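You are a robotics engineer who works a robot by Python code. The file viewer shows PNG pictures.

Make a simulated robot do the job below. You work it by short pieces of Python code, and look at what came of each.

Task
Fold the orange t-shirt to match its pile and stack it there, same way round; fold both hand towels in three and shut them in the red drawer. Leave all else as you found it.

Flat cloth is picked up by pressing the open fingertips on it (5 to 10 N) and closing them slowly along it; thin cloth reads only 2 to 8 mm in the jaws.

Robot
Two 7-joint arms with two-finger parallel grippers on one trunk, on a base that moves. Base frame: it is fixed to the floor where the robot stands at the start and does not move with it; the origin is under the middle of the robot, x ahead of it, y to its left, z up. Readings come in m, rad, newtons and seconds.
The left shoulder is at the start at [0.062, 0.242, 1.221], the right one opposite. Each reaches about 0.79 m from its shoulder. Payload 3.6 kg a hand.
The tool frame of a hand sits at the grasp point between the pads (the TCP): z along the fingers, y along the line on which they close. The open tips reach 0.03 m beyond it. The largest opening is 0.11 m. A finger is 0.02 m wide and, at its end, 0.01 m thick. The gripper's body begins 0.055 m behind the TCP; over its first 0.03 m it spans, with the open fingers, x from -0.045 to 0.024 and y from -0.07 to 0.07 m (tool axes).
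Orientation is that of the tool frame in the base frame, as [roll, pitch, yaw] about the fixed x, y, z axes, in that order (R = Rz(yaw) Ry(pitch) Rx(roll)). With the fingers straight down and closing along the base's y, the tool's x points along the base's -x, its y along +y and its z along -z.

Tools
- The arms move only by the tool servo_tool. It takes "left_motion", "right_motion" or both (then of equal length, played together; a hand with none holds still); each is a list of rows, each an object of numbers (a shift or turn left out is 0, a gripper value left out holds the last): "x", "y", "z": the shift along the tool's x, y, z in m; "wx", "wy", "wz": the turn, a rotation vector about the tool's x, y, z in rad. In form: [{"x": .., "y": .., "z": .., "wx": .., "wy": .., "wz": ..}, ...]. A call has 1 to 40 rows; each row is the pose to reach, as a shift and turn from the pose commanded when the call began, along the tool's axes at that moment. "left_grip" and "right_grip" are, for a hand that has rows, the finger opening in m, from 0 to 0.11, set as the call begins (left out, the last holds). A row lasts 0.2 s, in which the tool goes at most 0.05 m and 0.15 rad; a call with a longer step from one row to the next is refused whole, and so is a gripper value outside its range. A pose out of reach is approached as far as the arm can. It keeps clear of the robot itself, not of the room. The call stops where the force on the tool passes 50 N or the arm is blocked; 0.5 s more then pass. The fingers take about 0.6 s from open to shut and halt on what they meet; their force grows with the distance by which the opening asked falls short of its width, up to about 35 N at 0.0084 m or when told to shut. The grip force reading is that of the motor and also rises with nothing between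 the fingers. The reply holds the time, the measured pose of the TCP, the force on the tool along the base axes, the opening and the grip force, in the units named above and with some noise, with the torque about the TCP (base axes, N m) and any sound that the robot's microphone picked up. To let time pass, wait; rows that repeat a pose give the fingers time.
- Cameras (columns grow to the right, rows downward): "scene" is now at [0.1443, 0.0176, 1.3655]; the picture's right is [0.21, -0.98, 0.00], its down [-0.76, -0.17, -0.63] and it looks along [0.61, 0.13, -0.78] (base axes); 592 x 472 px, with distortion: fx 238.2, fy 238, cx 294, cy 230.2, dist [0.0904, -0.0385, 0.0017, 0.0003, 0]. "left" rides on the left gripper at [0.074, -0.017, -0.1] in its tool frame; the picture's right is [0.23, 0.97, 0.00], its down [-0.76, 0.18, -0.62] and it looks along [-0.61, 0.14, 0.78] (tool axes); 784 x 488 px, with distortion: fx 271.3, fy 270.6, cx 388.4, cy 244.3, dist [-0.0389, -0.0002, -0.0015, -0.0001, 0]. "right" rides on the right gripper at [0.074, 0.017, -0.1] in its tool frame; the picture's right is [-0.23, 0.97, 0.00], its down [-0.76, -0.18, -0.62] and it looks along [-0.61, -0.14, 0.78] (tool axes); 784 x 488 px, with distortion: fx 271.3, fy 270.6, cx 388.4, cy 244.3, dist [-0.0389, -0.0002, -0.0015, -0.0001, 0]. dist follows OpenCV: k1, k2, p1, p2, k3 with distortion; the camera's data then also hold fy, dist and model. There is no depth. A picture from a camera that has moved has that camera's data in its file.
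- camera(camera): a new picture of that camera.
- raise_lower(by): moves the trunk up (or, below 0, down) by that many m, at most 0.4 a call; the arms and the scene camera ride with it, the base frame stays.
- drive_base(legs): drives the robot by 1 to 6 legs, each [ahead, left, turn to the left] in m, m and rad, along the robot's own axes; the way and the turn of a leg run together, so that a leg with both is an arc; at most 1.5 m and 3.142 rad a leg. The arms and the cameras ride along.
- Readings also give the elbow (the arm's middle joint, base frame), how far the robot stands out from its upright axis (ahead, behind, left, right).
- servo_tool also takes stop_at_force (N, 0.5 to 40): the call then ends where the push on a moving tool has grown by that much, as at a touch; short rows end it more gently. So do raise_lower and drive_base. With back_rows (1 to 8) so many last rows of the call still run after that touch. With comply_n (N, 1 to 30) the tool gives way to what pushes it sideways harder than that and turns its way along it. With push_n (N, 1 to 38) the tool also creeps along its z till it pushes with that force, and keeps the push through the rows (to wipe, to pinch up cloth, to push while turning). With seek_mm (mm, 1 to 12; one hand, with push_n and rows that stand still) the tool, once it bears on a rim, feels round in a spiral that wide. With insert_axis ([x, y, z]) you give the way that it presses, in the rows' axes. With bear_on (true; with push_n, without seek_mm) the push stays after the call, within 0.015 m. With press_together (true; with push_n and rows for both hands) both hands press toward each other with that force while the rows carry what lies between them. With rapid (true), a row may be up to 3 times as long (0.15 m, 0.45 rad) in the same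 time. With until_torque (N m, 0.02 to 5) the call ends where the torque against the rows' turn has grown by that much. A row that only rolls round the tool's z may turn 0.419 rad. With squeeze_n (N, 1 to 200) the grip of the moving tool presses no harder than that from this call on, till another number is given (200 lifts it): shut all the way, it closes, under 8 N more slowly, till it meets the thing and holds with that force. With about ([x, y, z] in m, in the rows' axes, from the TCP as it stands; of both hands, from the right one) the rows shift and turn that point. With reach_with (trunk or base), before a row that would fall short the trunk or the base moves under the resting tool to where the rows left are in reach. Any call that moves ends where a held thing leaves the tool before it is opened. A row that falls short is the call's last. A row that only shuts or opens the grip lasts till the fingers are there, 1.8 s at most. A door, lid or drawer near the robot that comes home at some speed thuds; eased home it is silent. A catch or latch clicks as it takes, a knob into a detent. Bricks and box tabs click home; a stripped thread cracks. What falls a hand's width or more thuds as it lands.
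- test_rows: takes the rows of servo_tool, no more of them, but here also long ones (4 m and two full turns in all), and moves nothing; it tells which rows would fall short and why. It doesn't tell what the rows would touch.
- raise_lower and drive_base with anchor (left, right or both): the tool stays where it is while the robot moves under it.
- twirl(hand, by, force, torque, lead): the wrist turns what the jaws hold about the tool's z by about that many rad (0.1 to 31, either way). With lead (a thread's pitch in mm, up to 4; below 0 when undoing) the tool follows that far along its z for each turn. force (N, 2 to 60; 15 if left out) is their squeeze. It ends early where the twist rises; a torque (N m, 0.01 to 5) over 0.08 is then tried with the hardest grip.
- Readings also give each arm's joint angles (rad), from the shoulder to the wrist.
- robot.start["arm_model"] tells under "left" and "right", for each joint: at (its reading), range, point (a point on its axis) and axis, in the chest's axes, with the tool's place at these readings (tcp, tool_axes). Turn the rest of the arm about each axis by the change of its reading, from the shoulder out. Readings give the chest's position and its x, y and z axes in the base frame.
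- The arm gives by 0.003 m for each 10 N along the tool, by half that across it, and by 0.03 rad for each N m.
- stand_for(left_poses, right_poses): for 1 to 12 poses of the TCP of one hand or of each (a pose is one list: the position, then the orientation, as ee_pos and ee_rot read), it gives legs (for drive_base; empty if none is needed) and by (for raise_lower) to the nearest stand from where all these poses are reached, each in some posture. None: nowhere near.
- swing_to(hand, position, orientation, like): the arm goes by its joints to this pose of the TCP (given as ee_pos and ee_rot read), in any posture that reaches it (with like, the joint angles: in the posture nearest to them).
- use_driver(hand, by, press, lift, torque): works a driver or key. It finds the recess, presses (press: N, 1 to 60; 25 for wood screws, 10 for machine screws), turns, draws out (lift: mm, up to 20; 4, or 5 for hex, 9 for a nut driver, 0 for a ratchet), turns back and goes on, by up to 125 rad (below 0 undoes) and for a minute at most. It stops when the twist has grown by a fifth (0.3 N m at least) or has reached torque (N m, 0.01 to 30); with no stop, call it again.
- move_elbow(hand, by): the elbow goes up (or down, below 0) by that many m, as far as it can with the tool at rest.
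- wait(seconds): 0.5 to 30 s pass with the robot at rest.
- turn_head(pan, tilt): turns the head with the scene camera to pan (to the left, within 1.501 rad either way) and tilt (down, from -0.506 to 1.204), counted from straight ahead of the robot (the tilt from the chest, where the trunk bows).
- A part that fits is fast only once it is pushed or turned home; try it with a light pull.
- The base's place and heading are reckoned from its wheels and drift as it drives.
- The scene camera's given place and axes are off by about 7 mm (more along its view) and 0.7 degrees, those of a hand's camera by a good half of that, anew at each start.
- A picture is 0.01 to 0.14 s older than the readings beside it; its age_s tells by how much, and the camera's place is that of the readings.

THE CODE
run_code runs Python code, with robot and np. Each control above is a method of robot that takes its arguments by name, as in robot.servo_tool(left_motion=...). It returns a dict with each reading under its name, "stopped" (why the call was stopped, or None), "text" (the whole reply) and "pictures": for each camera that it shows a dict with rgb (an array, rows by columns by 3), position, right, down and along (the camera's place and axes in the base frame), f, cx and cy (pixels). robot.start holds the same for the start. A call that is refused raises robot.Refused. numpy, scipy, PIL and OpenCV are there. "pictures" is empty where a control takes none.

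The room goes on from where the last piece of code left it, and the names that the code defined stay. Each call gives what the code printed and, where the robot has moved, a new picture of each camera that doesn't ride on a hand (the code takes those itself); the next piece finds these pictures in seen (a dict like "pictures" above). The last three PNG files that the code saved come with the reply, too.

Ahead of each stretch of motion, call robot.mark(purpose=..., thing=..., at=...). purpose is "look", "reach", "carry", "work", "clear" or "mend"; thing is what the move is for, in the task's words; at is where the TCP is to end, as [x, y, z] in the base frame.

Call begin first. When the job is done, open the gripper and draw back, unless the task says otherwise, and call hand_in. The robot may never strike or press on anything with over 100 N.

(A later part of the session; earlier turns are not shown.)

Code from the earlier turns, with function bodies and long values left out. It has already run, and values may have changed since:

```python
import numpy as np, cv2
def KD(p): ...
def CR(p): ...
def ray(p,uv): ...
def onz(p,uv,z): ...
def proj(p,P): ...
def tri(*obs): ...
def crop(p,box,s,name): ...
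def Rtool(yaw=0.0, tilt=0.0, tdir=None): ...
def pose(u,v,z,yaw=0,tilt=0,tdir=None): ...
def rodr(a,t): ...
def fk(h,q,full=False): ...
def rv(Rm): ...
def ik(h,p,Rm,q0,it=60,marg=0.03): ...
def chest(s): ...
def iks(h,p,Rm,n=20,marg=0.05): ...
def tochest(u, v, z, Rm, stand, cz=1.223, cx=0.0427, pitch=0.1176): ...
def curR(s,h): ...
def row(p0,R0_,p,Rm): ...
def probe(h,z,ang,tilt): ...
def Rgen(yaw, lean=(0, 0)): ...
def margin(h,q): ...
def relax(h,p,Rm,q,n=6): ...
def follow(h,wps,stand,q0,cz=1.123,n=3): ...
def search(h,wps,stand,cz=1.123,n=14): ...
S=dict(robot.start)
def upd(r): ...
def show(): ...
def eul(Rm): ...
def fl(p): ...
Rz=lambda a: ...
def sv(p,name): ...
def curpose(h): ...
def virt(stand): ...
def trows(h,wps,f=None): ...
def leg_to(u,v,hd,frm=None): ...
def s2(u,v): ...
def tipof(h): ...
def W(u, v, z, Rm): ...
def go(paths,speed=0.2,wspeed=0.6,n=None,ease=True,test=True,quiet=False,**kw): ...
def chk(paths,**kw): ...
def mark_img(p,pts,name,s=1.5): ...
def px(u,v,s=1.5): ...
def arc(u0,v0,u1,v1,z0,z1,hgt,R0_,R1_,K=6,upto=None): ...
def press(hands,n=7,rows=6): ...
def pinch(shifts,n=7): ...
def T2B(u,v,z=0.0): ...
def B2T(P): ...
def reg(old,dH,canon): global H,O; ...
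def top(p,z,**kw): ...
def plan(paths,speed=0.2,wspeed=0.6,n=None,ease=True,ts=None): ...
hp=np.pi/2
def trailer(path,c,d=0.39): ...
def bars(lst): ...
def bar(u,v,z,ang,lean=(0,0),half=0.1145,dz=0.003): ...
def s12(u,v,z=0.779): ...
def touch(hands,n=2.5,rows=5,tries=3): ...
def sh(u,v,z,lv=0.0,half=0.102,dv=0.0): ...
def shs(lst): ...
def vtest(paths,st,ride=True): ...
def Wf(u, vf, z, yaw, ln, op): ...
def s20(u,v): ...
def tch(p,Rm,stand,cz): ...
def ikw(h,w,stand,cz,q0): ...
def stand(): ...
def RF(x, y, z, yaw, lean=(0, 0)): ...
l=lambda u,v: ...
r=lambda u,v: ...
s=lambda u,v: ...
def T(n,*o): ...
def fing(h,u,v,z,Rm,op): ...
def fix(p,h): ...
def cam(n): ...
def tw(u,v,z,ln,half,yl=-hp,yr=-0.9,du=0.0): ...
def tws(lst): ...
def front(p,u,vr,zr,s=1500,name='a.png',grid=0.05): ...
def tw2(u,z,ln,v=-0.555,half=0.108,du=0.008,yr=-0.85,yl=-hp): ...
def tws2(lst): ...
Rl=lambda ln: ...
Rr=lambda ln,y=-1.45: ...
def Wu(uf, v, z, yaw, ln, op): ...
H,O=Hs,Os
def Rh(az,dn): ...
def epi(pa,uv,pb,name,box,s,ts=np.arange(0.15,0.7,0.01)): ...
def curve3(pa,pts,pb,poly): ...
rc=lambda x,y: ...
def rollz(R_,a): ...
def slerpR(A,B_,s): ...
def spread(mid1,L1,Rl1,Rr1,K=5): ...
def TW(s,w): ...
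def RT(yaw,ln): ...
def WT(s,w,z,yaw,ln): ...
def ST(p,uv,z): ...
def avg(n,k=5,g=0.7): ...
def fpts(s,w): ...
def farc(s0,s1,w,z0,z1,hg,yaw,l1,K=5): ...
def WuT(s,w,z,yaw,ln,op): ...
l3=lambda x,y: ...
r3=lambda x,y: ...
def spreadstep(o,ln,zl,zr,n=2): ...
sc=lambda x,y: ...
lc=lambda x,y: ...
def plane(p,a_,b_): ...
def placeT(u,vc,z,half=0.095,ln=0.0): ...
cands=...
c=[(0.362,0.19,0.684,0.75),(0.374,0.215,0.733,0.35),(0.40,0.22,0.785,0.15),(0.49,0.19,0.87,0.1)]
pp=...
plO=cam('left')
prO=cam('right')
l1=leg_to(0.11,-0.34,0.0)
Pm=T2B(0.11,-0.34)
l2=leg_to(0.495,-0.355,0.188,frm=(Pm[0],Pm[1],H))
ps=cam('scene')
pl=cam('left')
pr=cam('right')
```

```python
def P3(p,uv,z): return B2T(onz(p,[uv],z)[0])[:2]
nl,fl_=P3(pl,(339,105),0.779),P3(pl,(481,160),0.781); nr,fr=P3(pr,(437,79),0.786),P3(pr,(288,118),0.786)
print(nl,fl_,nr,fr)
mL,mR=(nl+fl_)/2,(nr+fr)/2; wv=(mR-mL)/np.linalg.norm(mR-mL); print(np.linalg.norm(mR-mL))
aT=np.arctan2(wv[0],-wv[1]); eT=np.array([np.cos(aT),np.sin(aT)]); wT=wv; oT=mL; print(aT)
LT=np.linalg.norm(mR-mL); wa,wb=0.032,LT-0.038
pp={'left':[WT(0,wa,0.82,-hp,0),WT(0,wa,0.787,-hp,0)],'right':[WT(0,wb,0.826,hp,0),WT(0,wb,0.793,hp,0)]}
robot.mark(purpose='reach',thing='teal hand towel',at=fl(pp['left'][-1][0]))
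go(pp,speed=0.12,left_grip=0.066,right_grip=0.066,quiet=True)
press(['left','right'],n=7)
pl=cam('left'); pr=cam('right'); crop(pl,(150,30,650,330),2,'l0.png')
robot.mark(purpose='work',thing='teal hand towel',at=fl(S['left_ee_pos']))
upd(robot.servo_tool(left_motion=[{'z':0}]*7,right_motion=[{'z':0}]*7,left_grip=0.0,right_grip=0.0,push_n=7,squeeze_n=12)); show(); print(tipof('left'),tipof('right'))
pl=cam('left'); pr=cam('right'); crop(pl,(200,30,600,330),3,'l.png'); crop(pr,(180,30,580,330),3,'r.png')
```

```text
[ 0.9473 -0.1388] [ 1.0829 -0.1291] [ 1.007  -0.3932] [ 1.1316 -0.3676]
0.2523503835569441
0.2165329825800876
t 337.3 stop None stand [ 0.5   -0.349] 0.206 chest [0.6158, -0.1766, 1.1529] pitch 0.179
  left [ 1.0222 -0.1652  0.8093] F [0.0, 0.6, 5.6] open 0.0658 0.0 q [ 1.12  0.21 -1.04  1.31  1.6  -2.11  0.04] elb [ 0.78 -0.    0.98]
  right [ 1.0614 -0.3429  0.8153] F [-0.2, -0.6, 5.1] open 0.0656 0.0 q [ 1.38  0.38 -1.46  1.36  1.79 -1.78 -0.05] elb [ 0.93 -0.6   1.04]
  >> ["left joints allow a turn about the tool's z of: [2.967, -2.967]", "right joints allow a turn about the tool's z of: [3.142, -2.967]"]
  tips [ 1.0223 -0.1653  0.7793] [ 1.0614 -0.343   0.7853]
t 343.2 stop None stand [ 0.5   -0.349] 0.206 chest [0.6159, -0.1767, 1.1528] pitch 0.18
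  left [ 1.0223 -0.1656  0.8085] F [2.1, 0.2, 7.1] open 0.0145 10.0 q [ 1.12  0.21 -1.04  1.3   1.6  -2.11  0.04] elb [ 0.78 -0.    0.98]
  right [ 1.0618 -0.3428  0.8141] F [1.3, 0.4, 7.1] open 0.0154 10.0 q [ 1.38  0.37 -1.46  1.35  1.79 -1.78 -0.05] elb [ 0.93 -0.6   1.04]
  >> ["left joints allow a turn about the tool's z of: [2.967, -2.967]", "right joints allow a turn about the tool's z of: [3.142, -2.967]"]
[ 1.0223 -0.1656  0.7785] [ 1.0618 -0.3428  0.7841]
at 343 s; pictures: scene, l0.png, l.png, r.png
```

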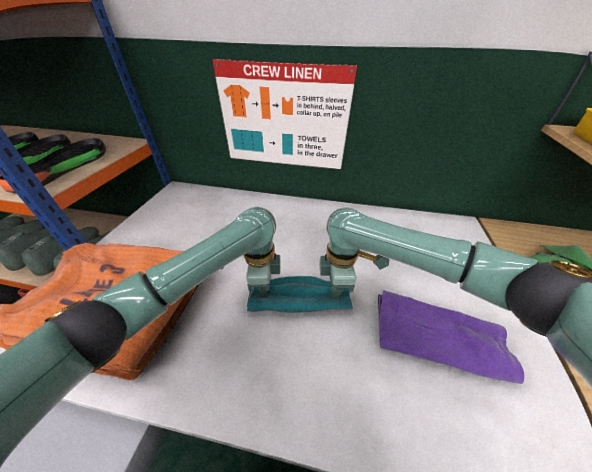

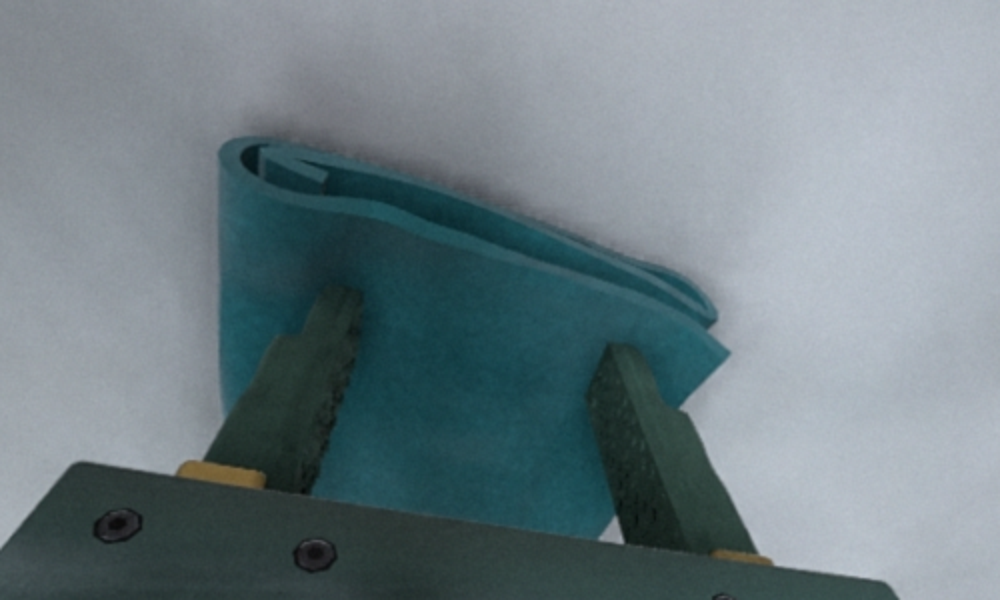

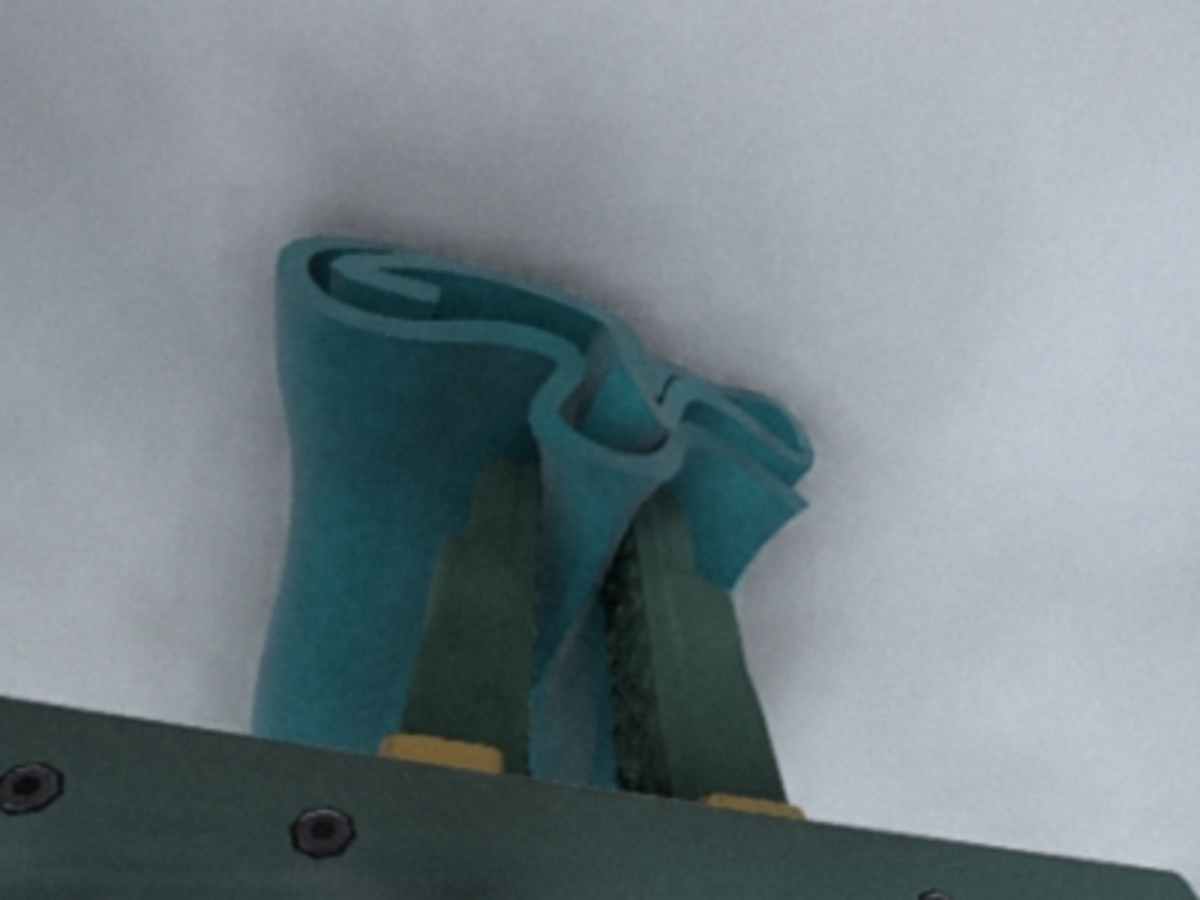

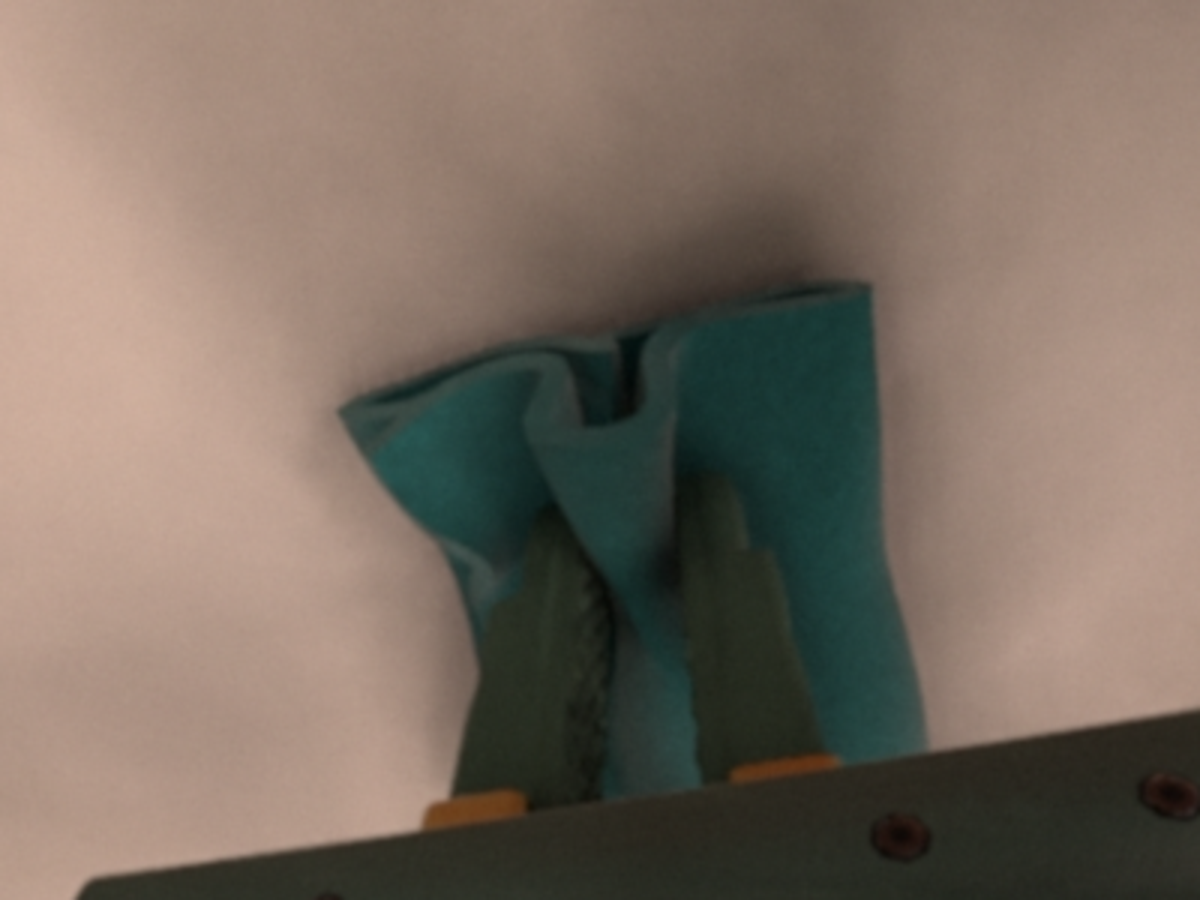

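```python
tl,tr=tipof('left'),tipof('right'); Rl,Rr=curpose('left')[1],curpose('right')[1]; sep=np.linalg.norm((tl-tr)[:2]); print(sep)
robot.mark(purpose='carry',thing='teal hand towel',at=fl(T2B(0.65,0.27,0.67)))
go({'left':[W(*(tl+[0,0,0.05]),Rl)],'right':[W(*(tr+[0,0,0.05]),Rr)]},speed=0.07)
pl=cam('left'); pr=cam('right'); crop(pl,(200,30,600,330),3,'l.png'); crop(pr,(180,30,580,330),3,'r.png'); ps=cam('scene'); crop(ps,(230,220,380,330),7,'c.png')
```

```text
0.18157903738103107
t 344.8 stop None stand [ 0.5   -0.349] 0.206 chest [0.6168, -0.1766, 1.1526] pitch 0.18
  left [ 1.0224 -0.1654  0.8563] F [0.2, -0.3, -0.4] open 0.0136 9.8 q [ 1.21  0.23 -1.06  1.38  1.77 -2.24  0.18] elb [0.79 0.01 1.  ]
  right [ 1.0613 -0.3436  0.8611] F [-0.3, 0.2, -0.5] open 0.0143 10.0 q [ 1.47  0.4  -1.45  1.43  1.91 -1.87  0.03] elb [ 0.94 -0.6   1.07]
  >> ["left joints allow a turn about the tool's z of: [3.142, -2.967]", "right joints allow a turn about the tool's z of: [3.491, -3.142]"]
  tips [ 1.0223 -0.1653  0.8263] [ 1.0612 -0.3436  0.8311]
at 345 s; pictures: scene, l.png, r.png, c.png
```

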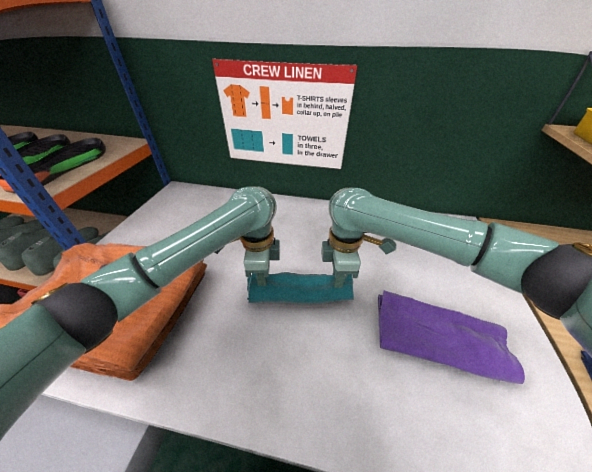

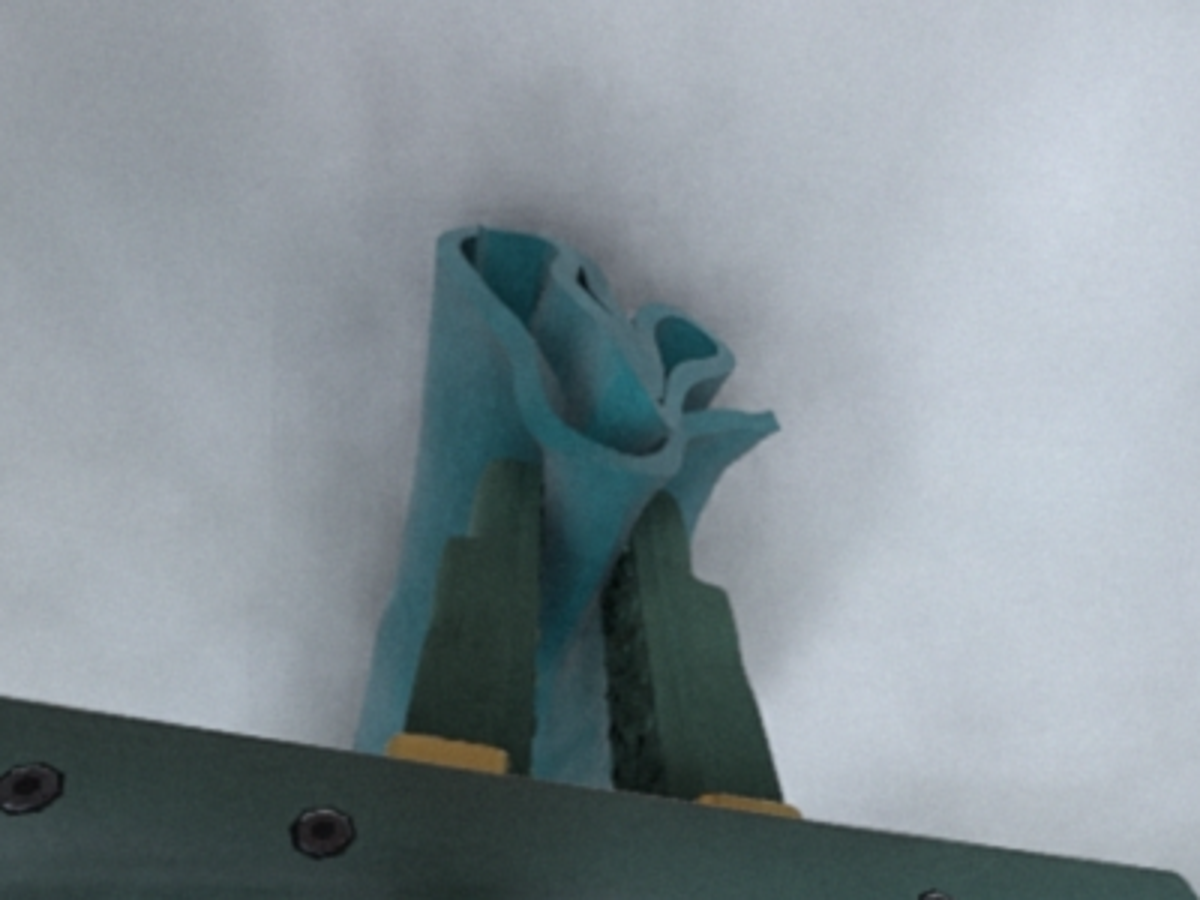

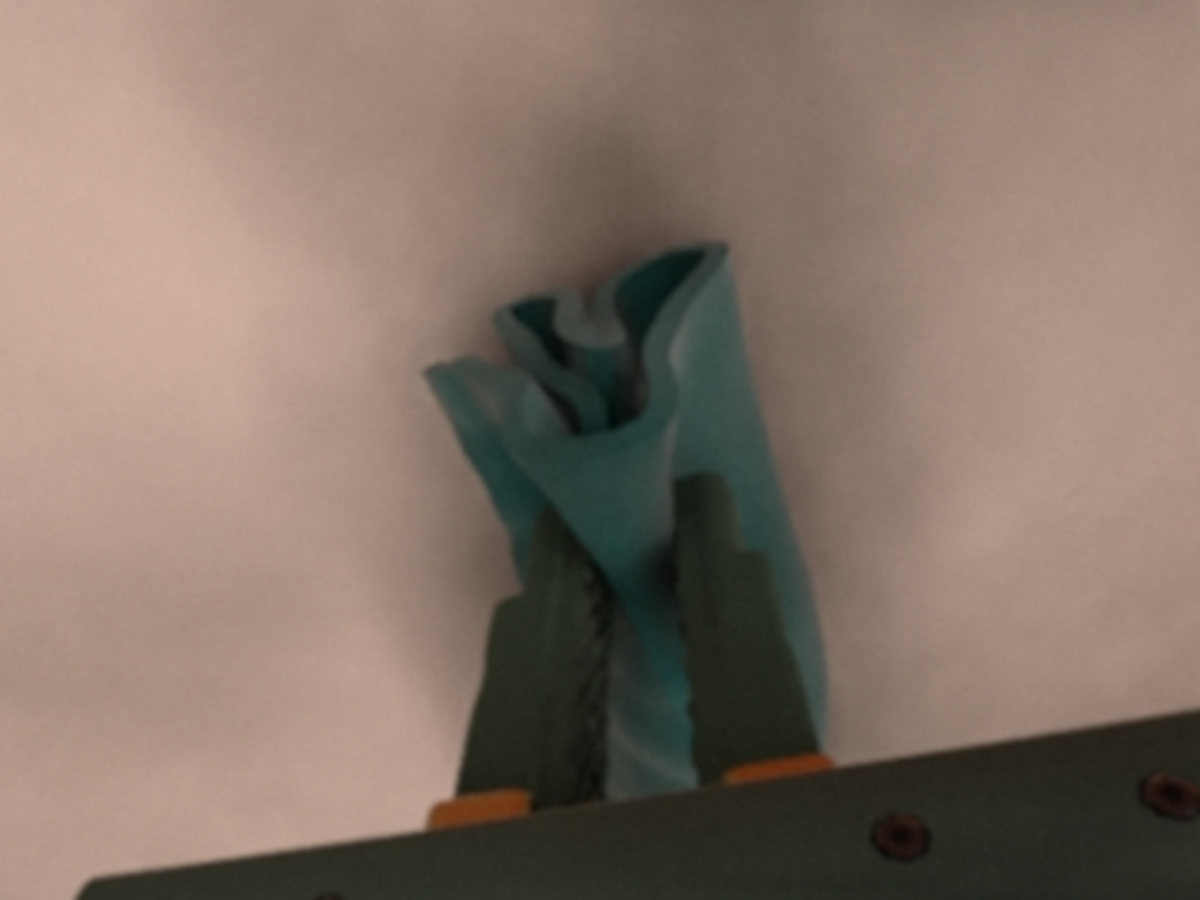

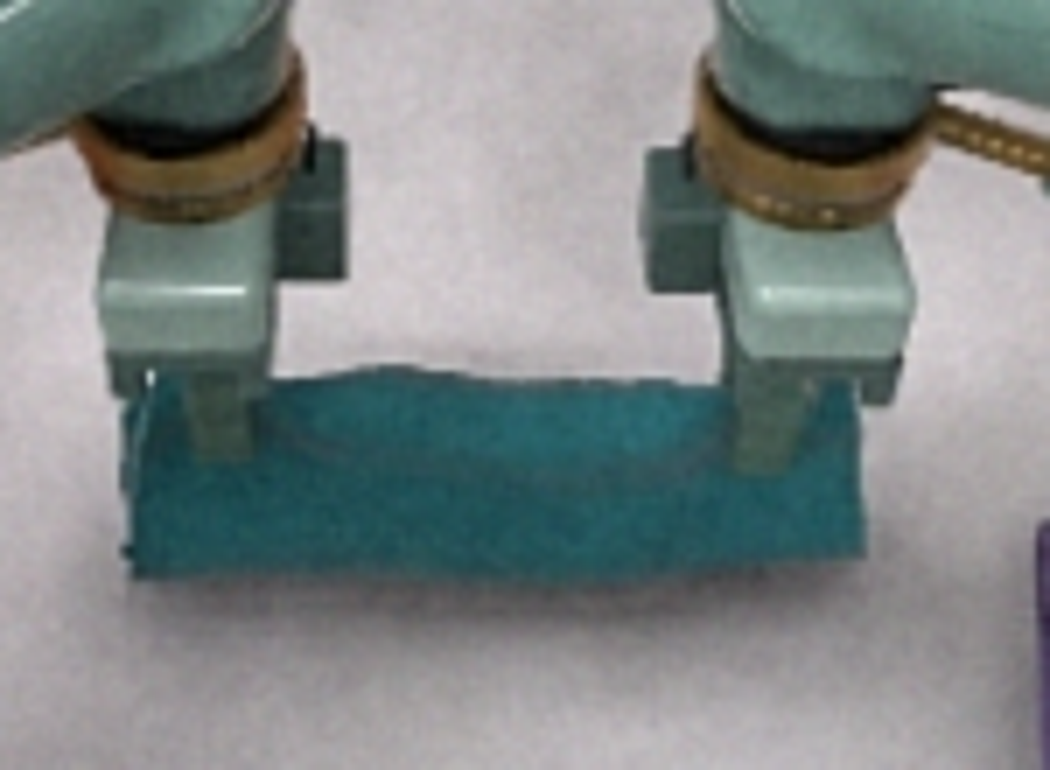

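```python
def carry(x,z,ln=0.0,y0=0.0): return {'left':[RF(x,y0+sep/2,z,-hp,(ln,0))],'right':[RF(x,y0-sep/2,z+0.005,hp,(ln,0))]}
go(carry(0.53,0.885),speed=0.1)
pl=cam('left'); pr=cam('right'); crop(pl,(200,30,600,330),3,'l.png'); crop(pr,(180,30,580,330),3,'r.png'); ps=cam('scene'); crop(ps,(230,200,380,330),7,'c.png')
```

```text
t 346.5 stop None stand [ 0.5   -0.349] 0.206 chest [0.6168, -0.1766, 1.1526] pitch 0.18
  left [ 1.0001 -0.1514  0.9144] F [0.1, -0.3, -0.6] open 0.0136 9.5 q [ 1.33  0.35 -1.12  1.56  2.02 -2.34  0.37] elb [0.8  0.04 1.04]
  right [ 1.0379 -0.3298  0.9197] F [0.0, 0.1, -0.5] open 0.0143 10.2 q [ 1.6   0.41 -1.48  1.55  2.06 -1.96  0.2 ] elb [ 0.94 -0.6   1.11]
  >> ["left joints allow a turn about the tool's z of: [3.665, -3.316]", "right joints allow a turn about the tool's z of: [3.491, -3.665]"]
  tips [ 1.0001 -0.1513  0.8844] [ 1.0379 -0.3298  0.8897]
at 347 s; pictures: scene, l.png, r.png, c.png
```

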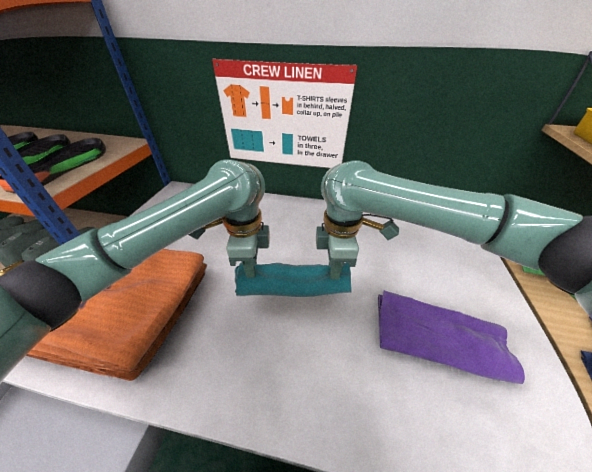

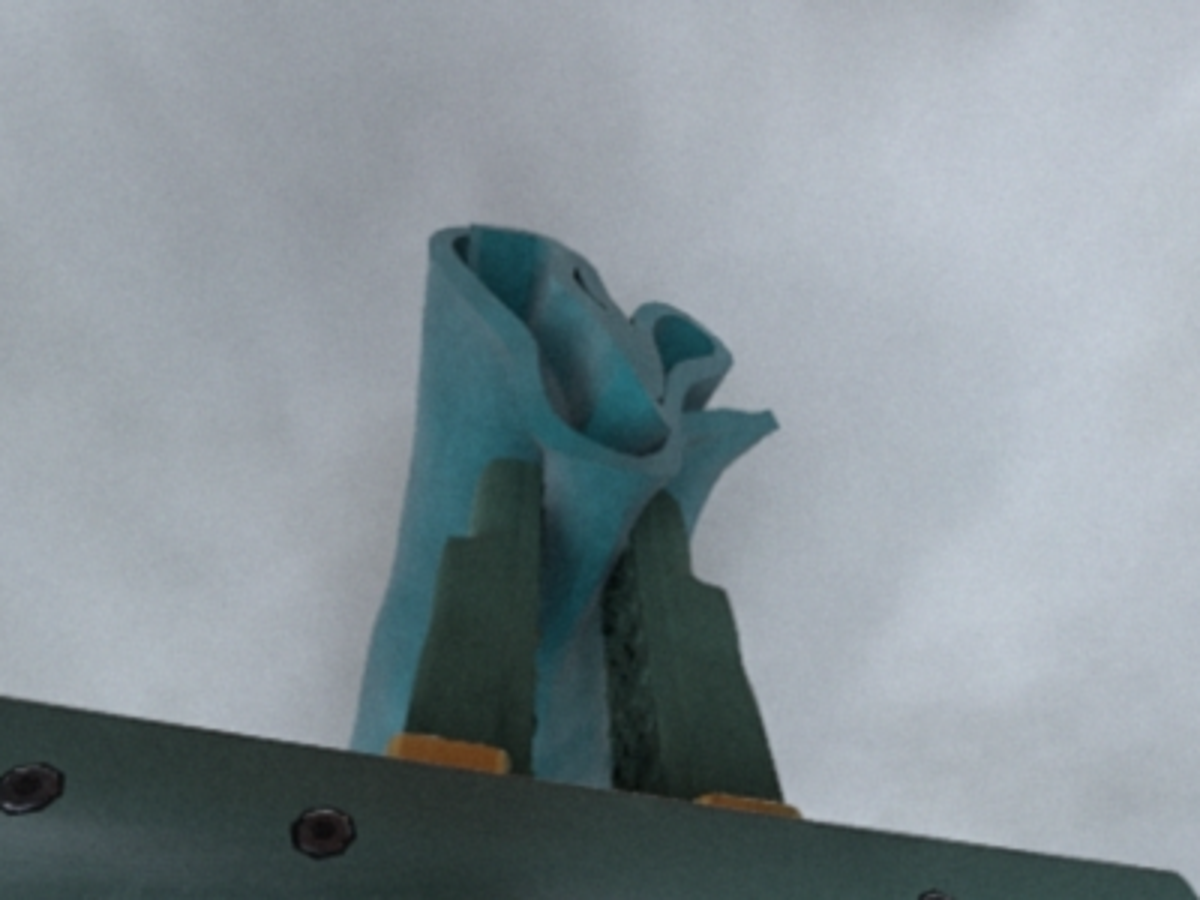

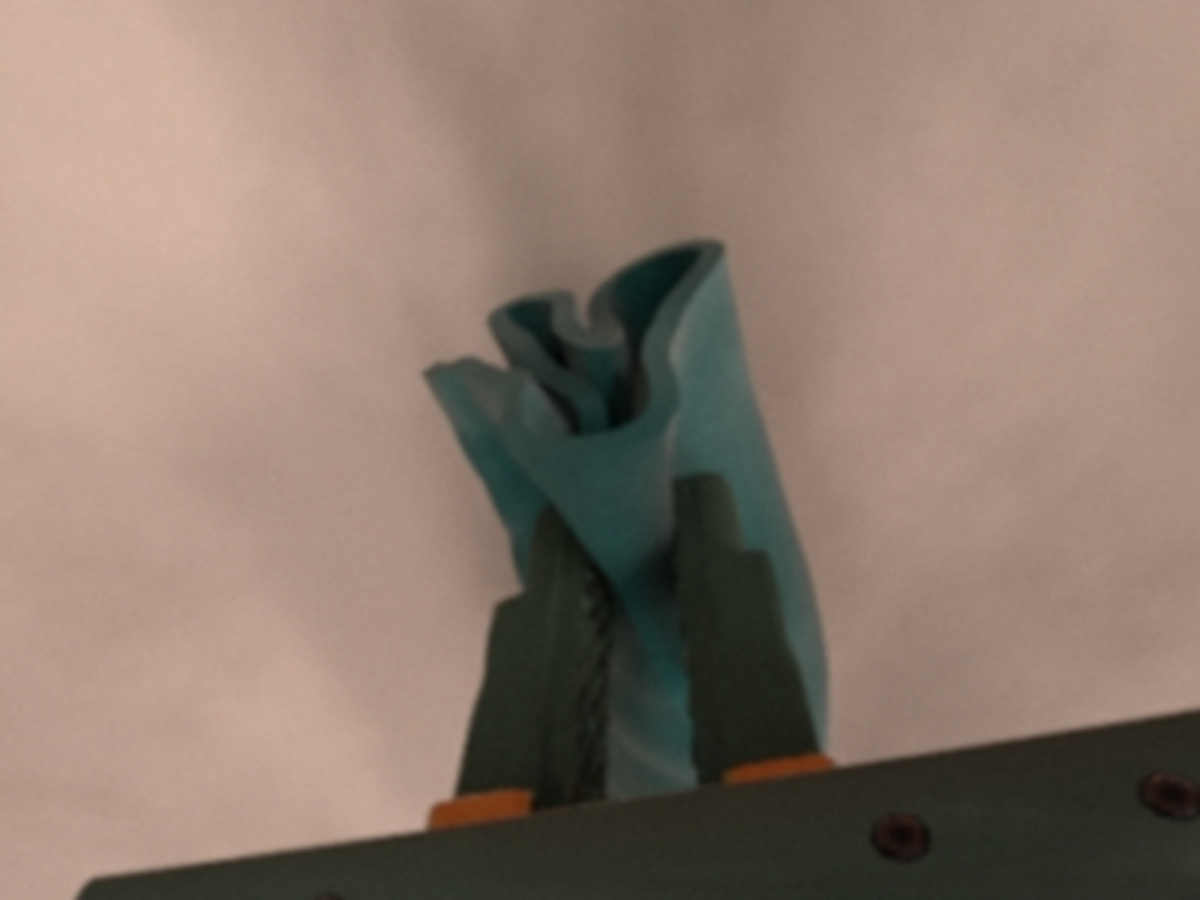

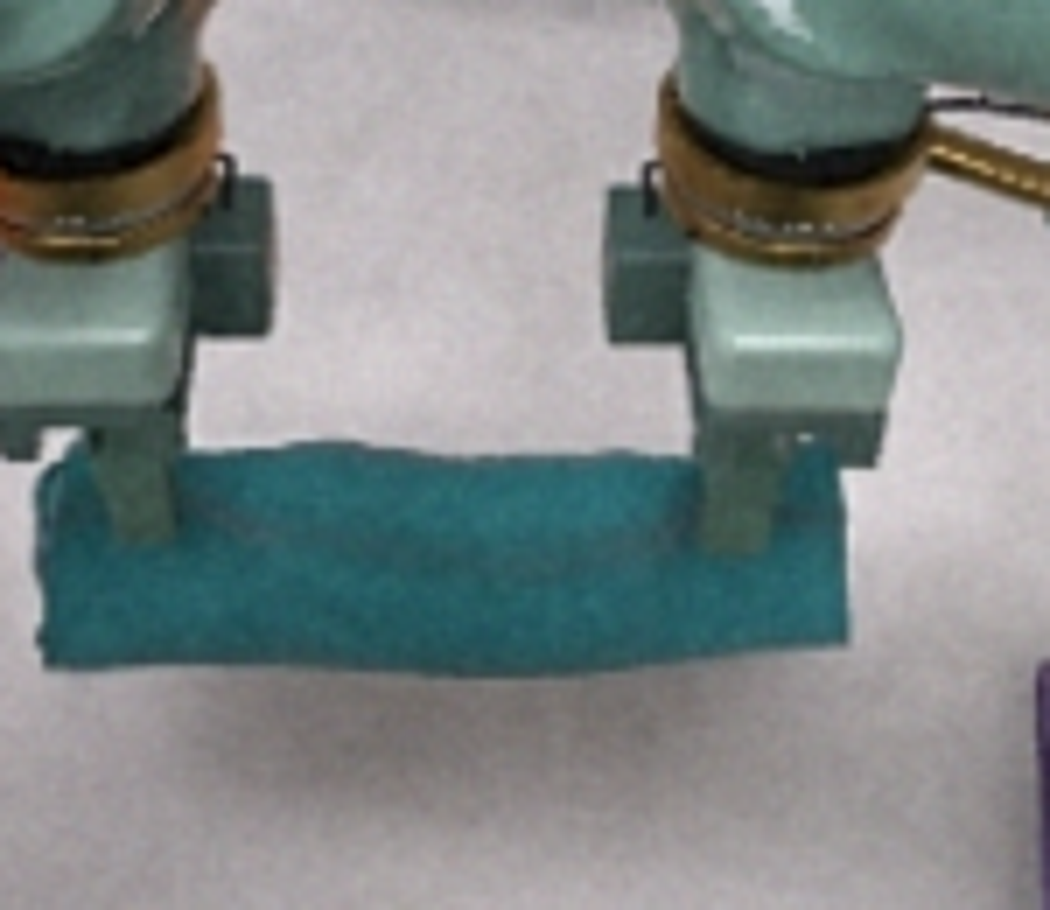

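```python
l1=leg_to(0.075,-0.35,0.0); Pm=T2B(0.075,-0.35)
l2=leg_to(0.075,0.175,0.0,frm=(Pm[0],Pm[1],H)); print(l1,l2)
upd(robot.drive_base(legs=[l1,l2])); show(); print(tipof('left'),tipof('right'))
ps=cam('scene'); pl=cam('left'); pr=cam('right')
top(ps,0.735,ur=(0.3,0.8),vr=(-0.1,0.5),s=1600,grid=0.05,name='a.png'); sv(pl,'l.png'); sv(pr,'r.png')
```

```text
[-0.4236672604865215, 0.04283898017857376, -0.20599999999999996] [1.8114273296435395e-17, 0.525, 0.0]
t 352.5 stop None stand [0.069 0.185] 0.01 chest [0.0882, 0.2421, 1.1526] pitch 0.18
  left [0.5961 0.2804 0.9144] F [0.7, -0.3, -0.6] open 0.0134 10.1 q [ 1.33  0.35 -1.12  1.56  2.03 -2.34  0.37] elb [0.43 0.51 1.04]
  right [0.5986 0.0983 0.9198] F [-0.1, -0.1, -0.3] open 0.0141 9.1 q [ 1.6   0.41 -1.48  1.56  2.06 -1.96  0.2 ] elb [ 0.45 -0.15  1.11]
[0.5961 0.2804 0.8844] [0.5987 0.0983 0.8898]
at 352 s; pictures: scene, a.png, l.png, r.png
```

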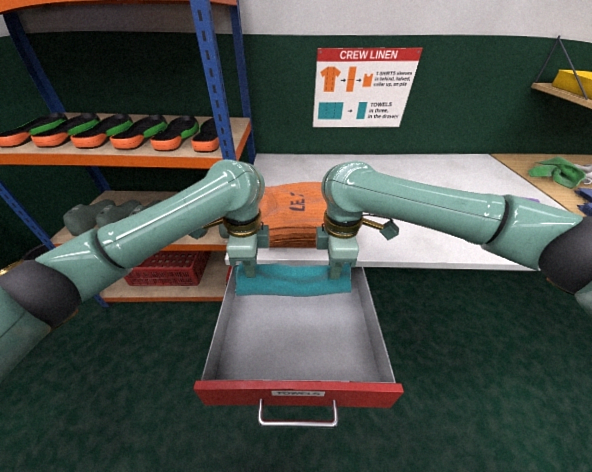

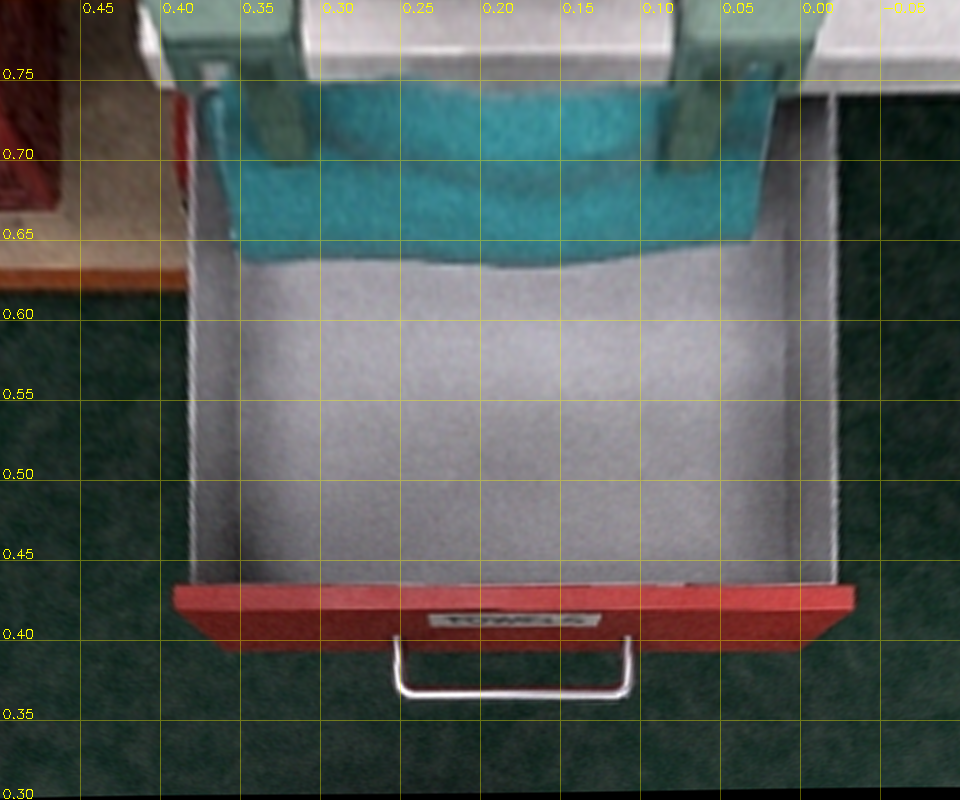

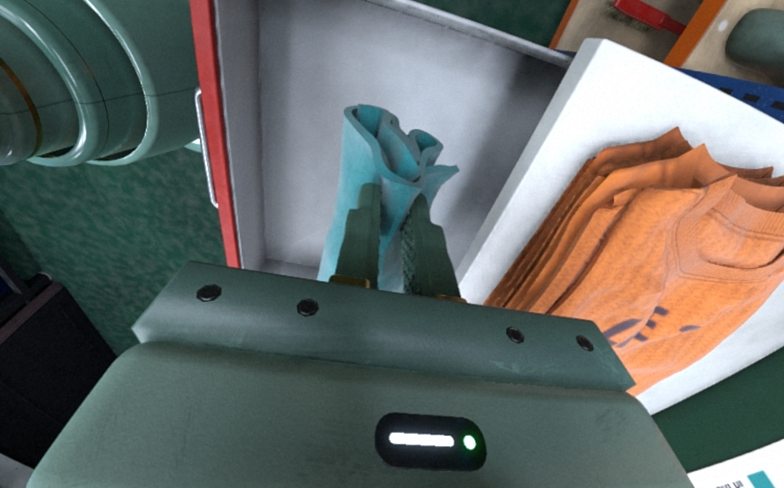

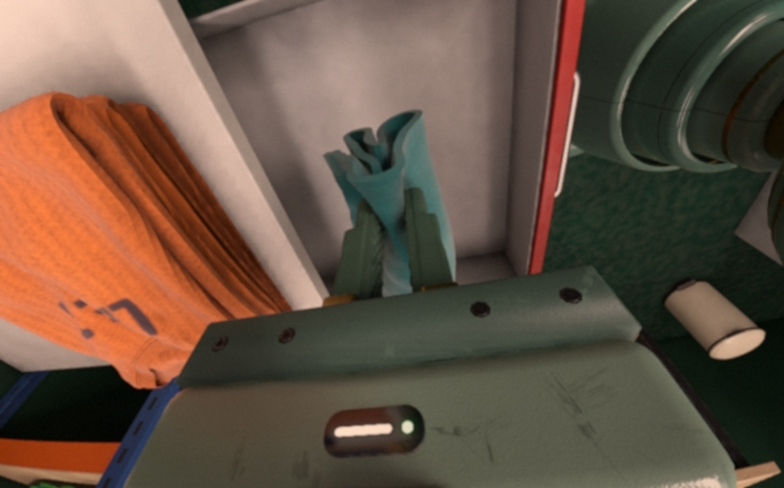

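```python
def onv(p,uv,v):
    d=Rz(-H)@ray(p,[uv])[0]; o=B2T(p['position']); return o+d*(v-o[1])/d[1]
tl,tr=tipof('left'),tipof('right')
for uv in [(345,107),(358,105),(420,130),(442,146),(458,168)]: print('L',(onv(pl,uv,tl[1]+0.031)-tl).round(3))
for uv in [(420,111),(390,120),(345,137),(368,128),(323,154)]: print('R',(onv(pr,uv,tr[1]-0.036)-tr).round(3))
for uv in [(520,185),(480,240),(550,115)]: print('edge',B2T(onz(pl,[uv],0.771)[0]).round(3))
def both(u,z,vc=0.18,ln=0.0): return W(u,vc+sep/2,z,Rgen(-hp,(ln,0))),W(u,vc-sep/2,z+0.005,Rgen(hp,(ln,0)))
def pth2(L): 
    q=[both(*a) for a in L]; return {'left':[a[0] for a in q],'right':[a[1] for a in q]}
chk(pth2([(0.61,0.76),(0.62,0.69),(0.648,0.658),(0.648,0.63)]),speed=0.12)
```

```text
L [-0.038  0.031 -0.063]
L [-0.031  0.031 -0.079]
L [ 0.012  0.031 -0.055]
L [ 0.024  0.031 -0.032]
L [ 0.027  0.031 -0.001]
R [-0.023 -0.036 -0.055]
R [-0.004 -0.036 -0.049]
R [ 0.023 -0.036 -0.034]
R [ 0.01  -0.036 -0.042]
R [ 0.032 -0.036 -0.011]
edge [0.73  0.273 0.771]
edge [0.722 0.202 0.771]
edge [0.721 0.337 0.771]
12 every row is in reach
at 352 s; pictures: scene
```

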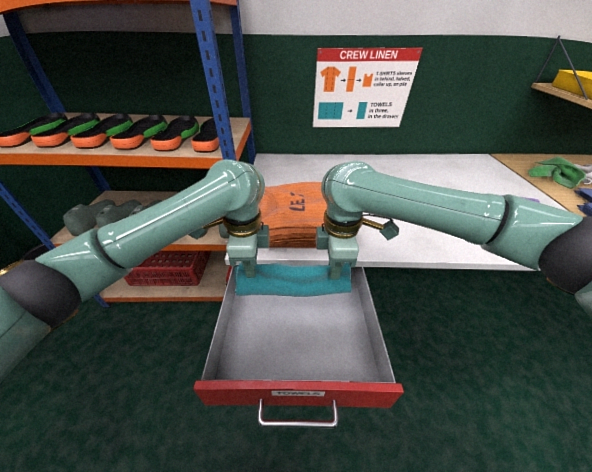

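```python
pp=pth2([(0.605,0.78),(0.626,0.695),(0.646,0.668),(0.644,0.652)])
robot.mark(purpose='carry',thing='teal hand towel',at=fl(both(0.644,0.637)[0][0]))
go(pp,speed=0.1)
ps=cam('scene'); pl=cam('left'); pr=cam('right'); crop(pl,(150,30,650,330),3,'l.png'); crop(pr,(130,30,630,330),3,'r.png'); crop(ps,(200,230,400,400),6,'c.png')
```

```text
t 355.6 stop None stand [0.069 0.185] 0.01 chest [0.0876, 0.2426, 1.1527] pitch 0.18
  left [0.644  0.2707 0.6835] F [0.8, -0.2, 4.1] open 0.0132 10.1 q [ 1.07  0.02 -1.06  0.71  1.24 -1.58 -0.51] elb [0.4  0.41 0.96]
  right [0.6436 0.0897 0.6893] F [1.1, 0.3, 4.9] open 0.0139 10.0 q [ 1.19  0.13 -1.44  0.81  1.54 -1.46 -0.43] elb [ 0.43 -0.07  0.99]
  >> ["left joints allow a turn about the tool's z of: [2.443, -3.665]", "right joints allow a turn about the tool's z of: [3.316, -2.443]"]
  tips [0.6442 0.2707 0.6535] [0.6437 0.0897 0.6593]
at 356 s; pictures: scene, l.png, r.png, c.png
```

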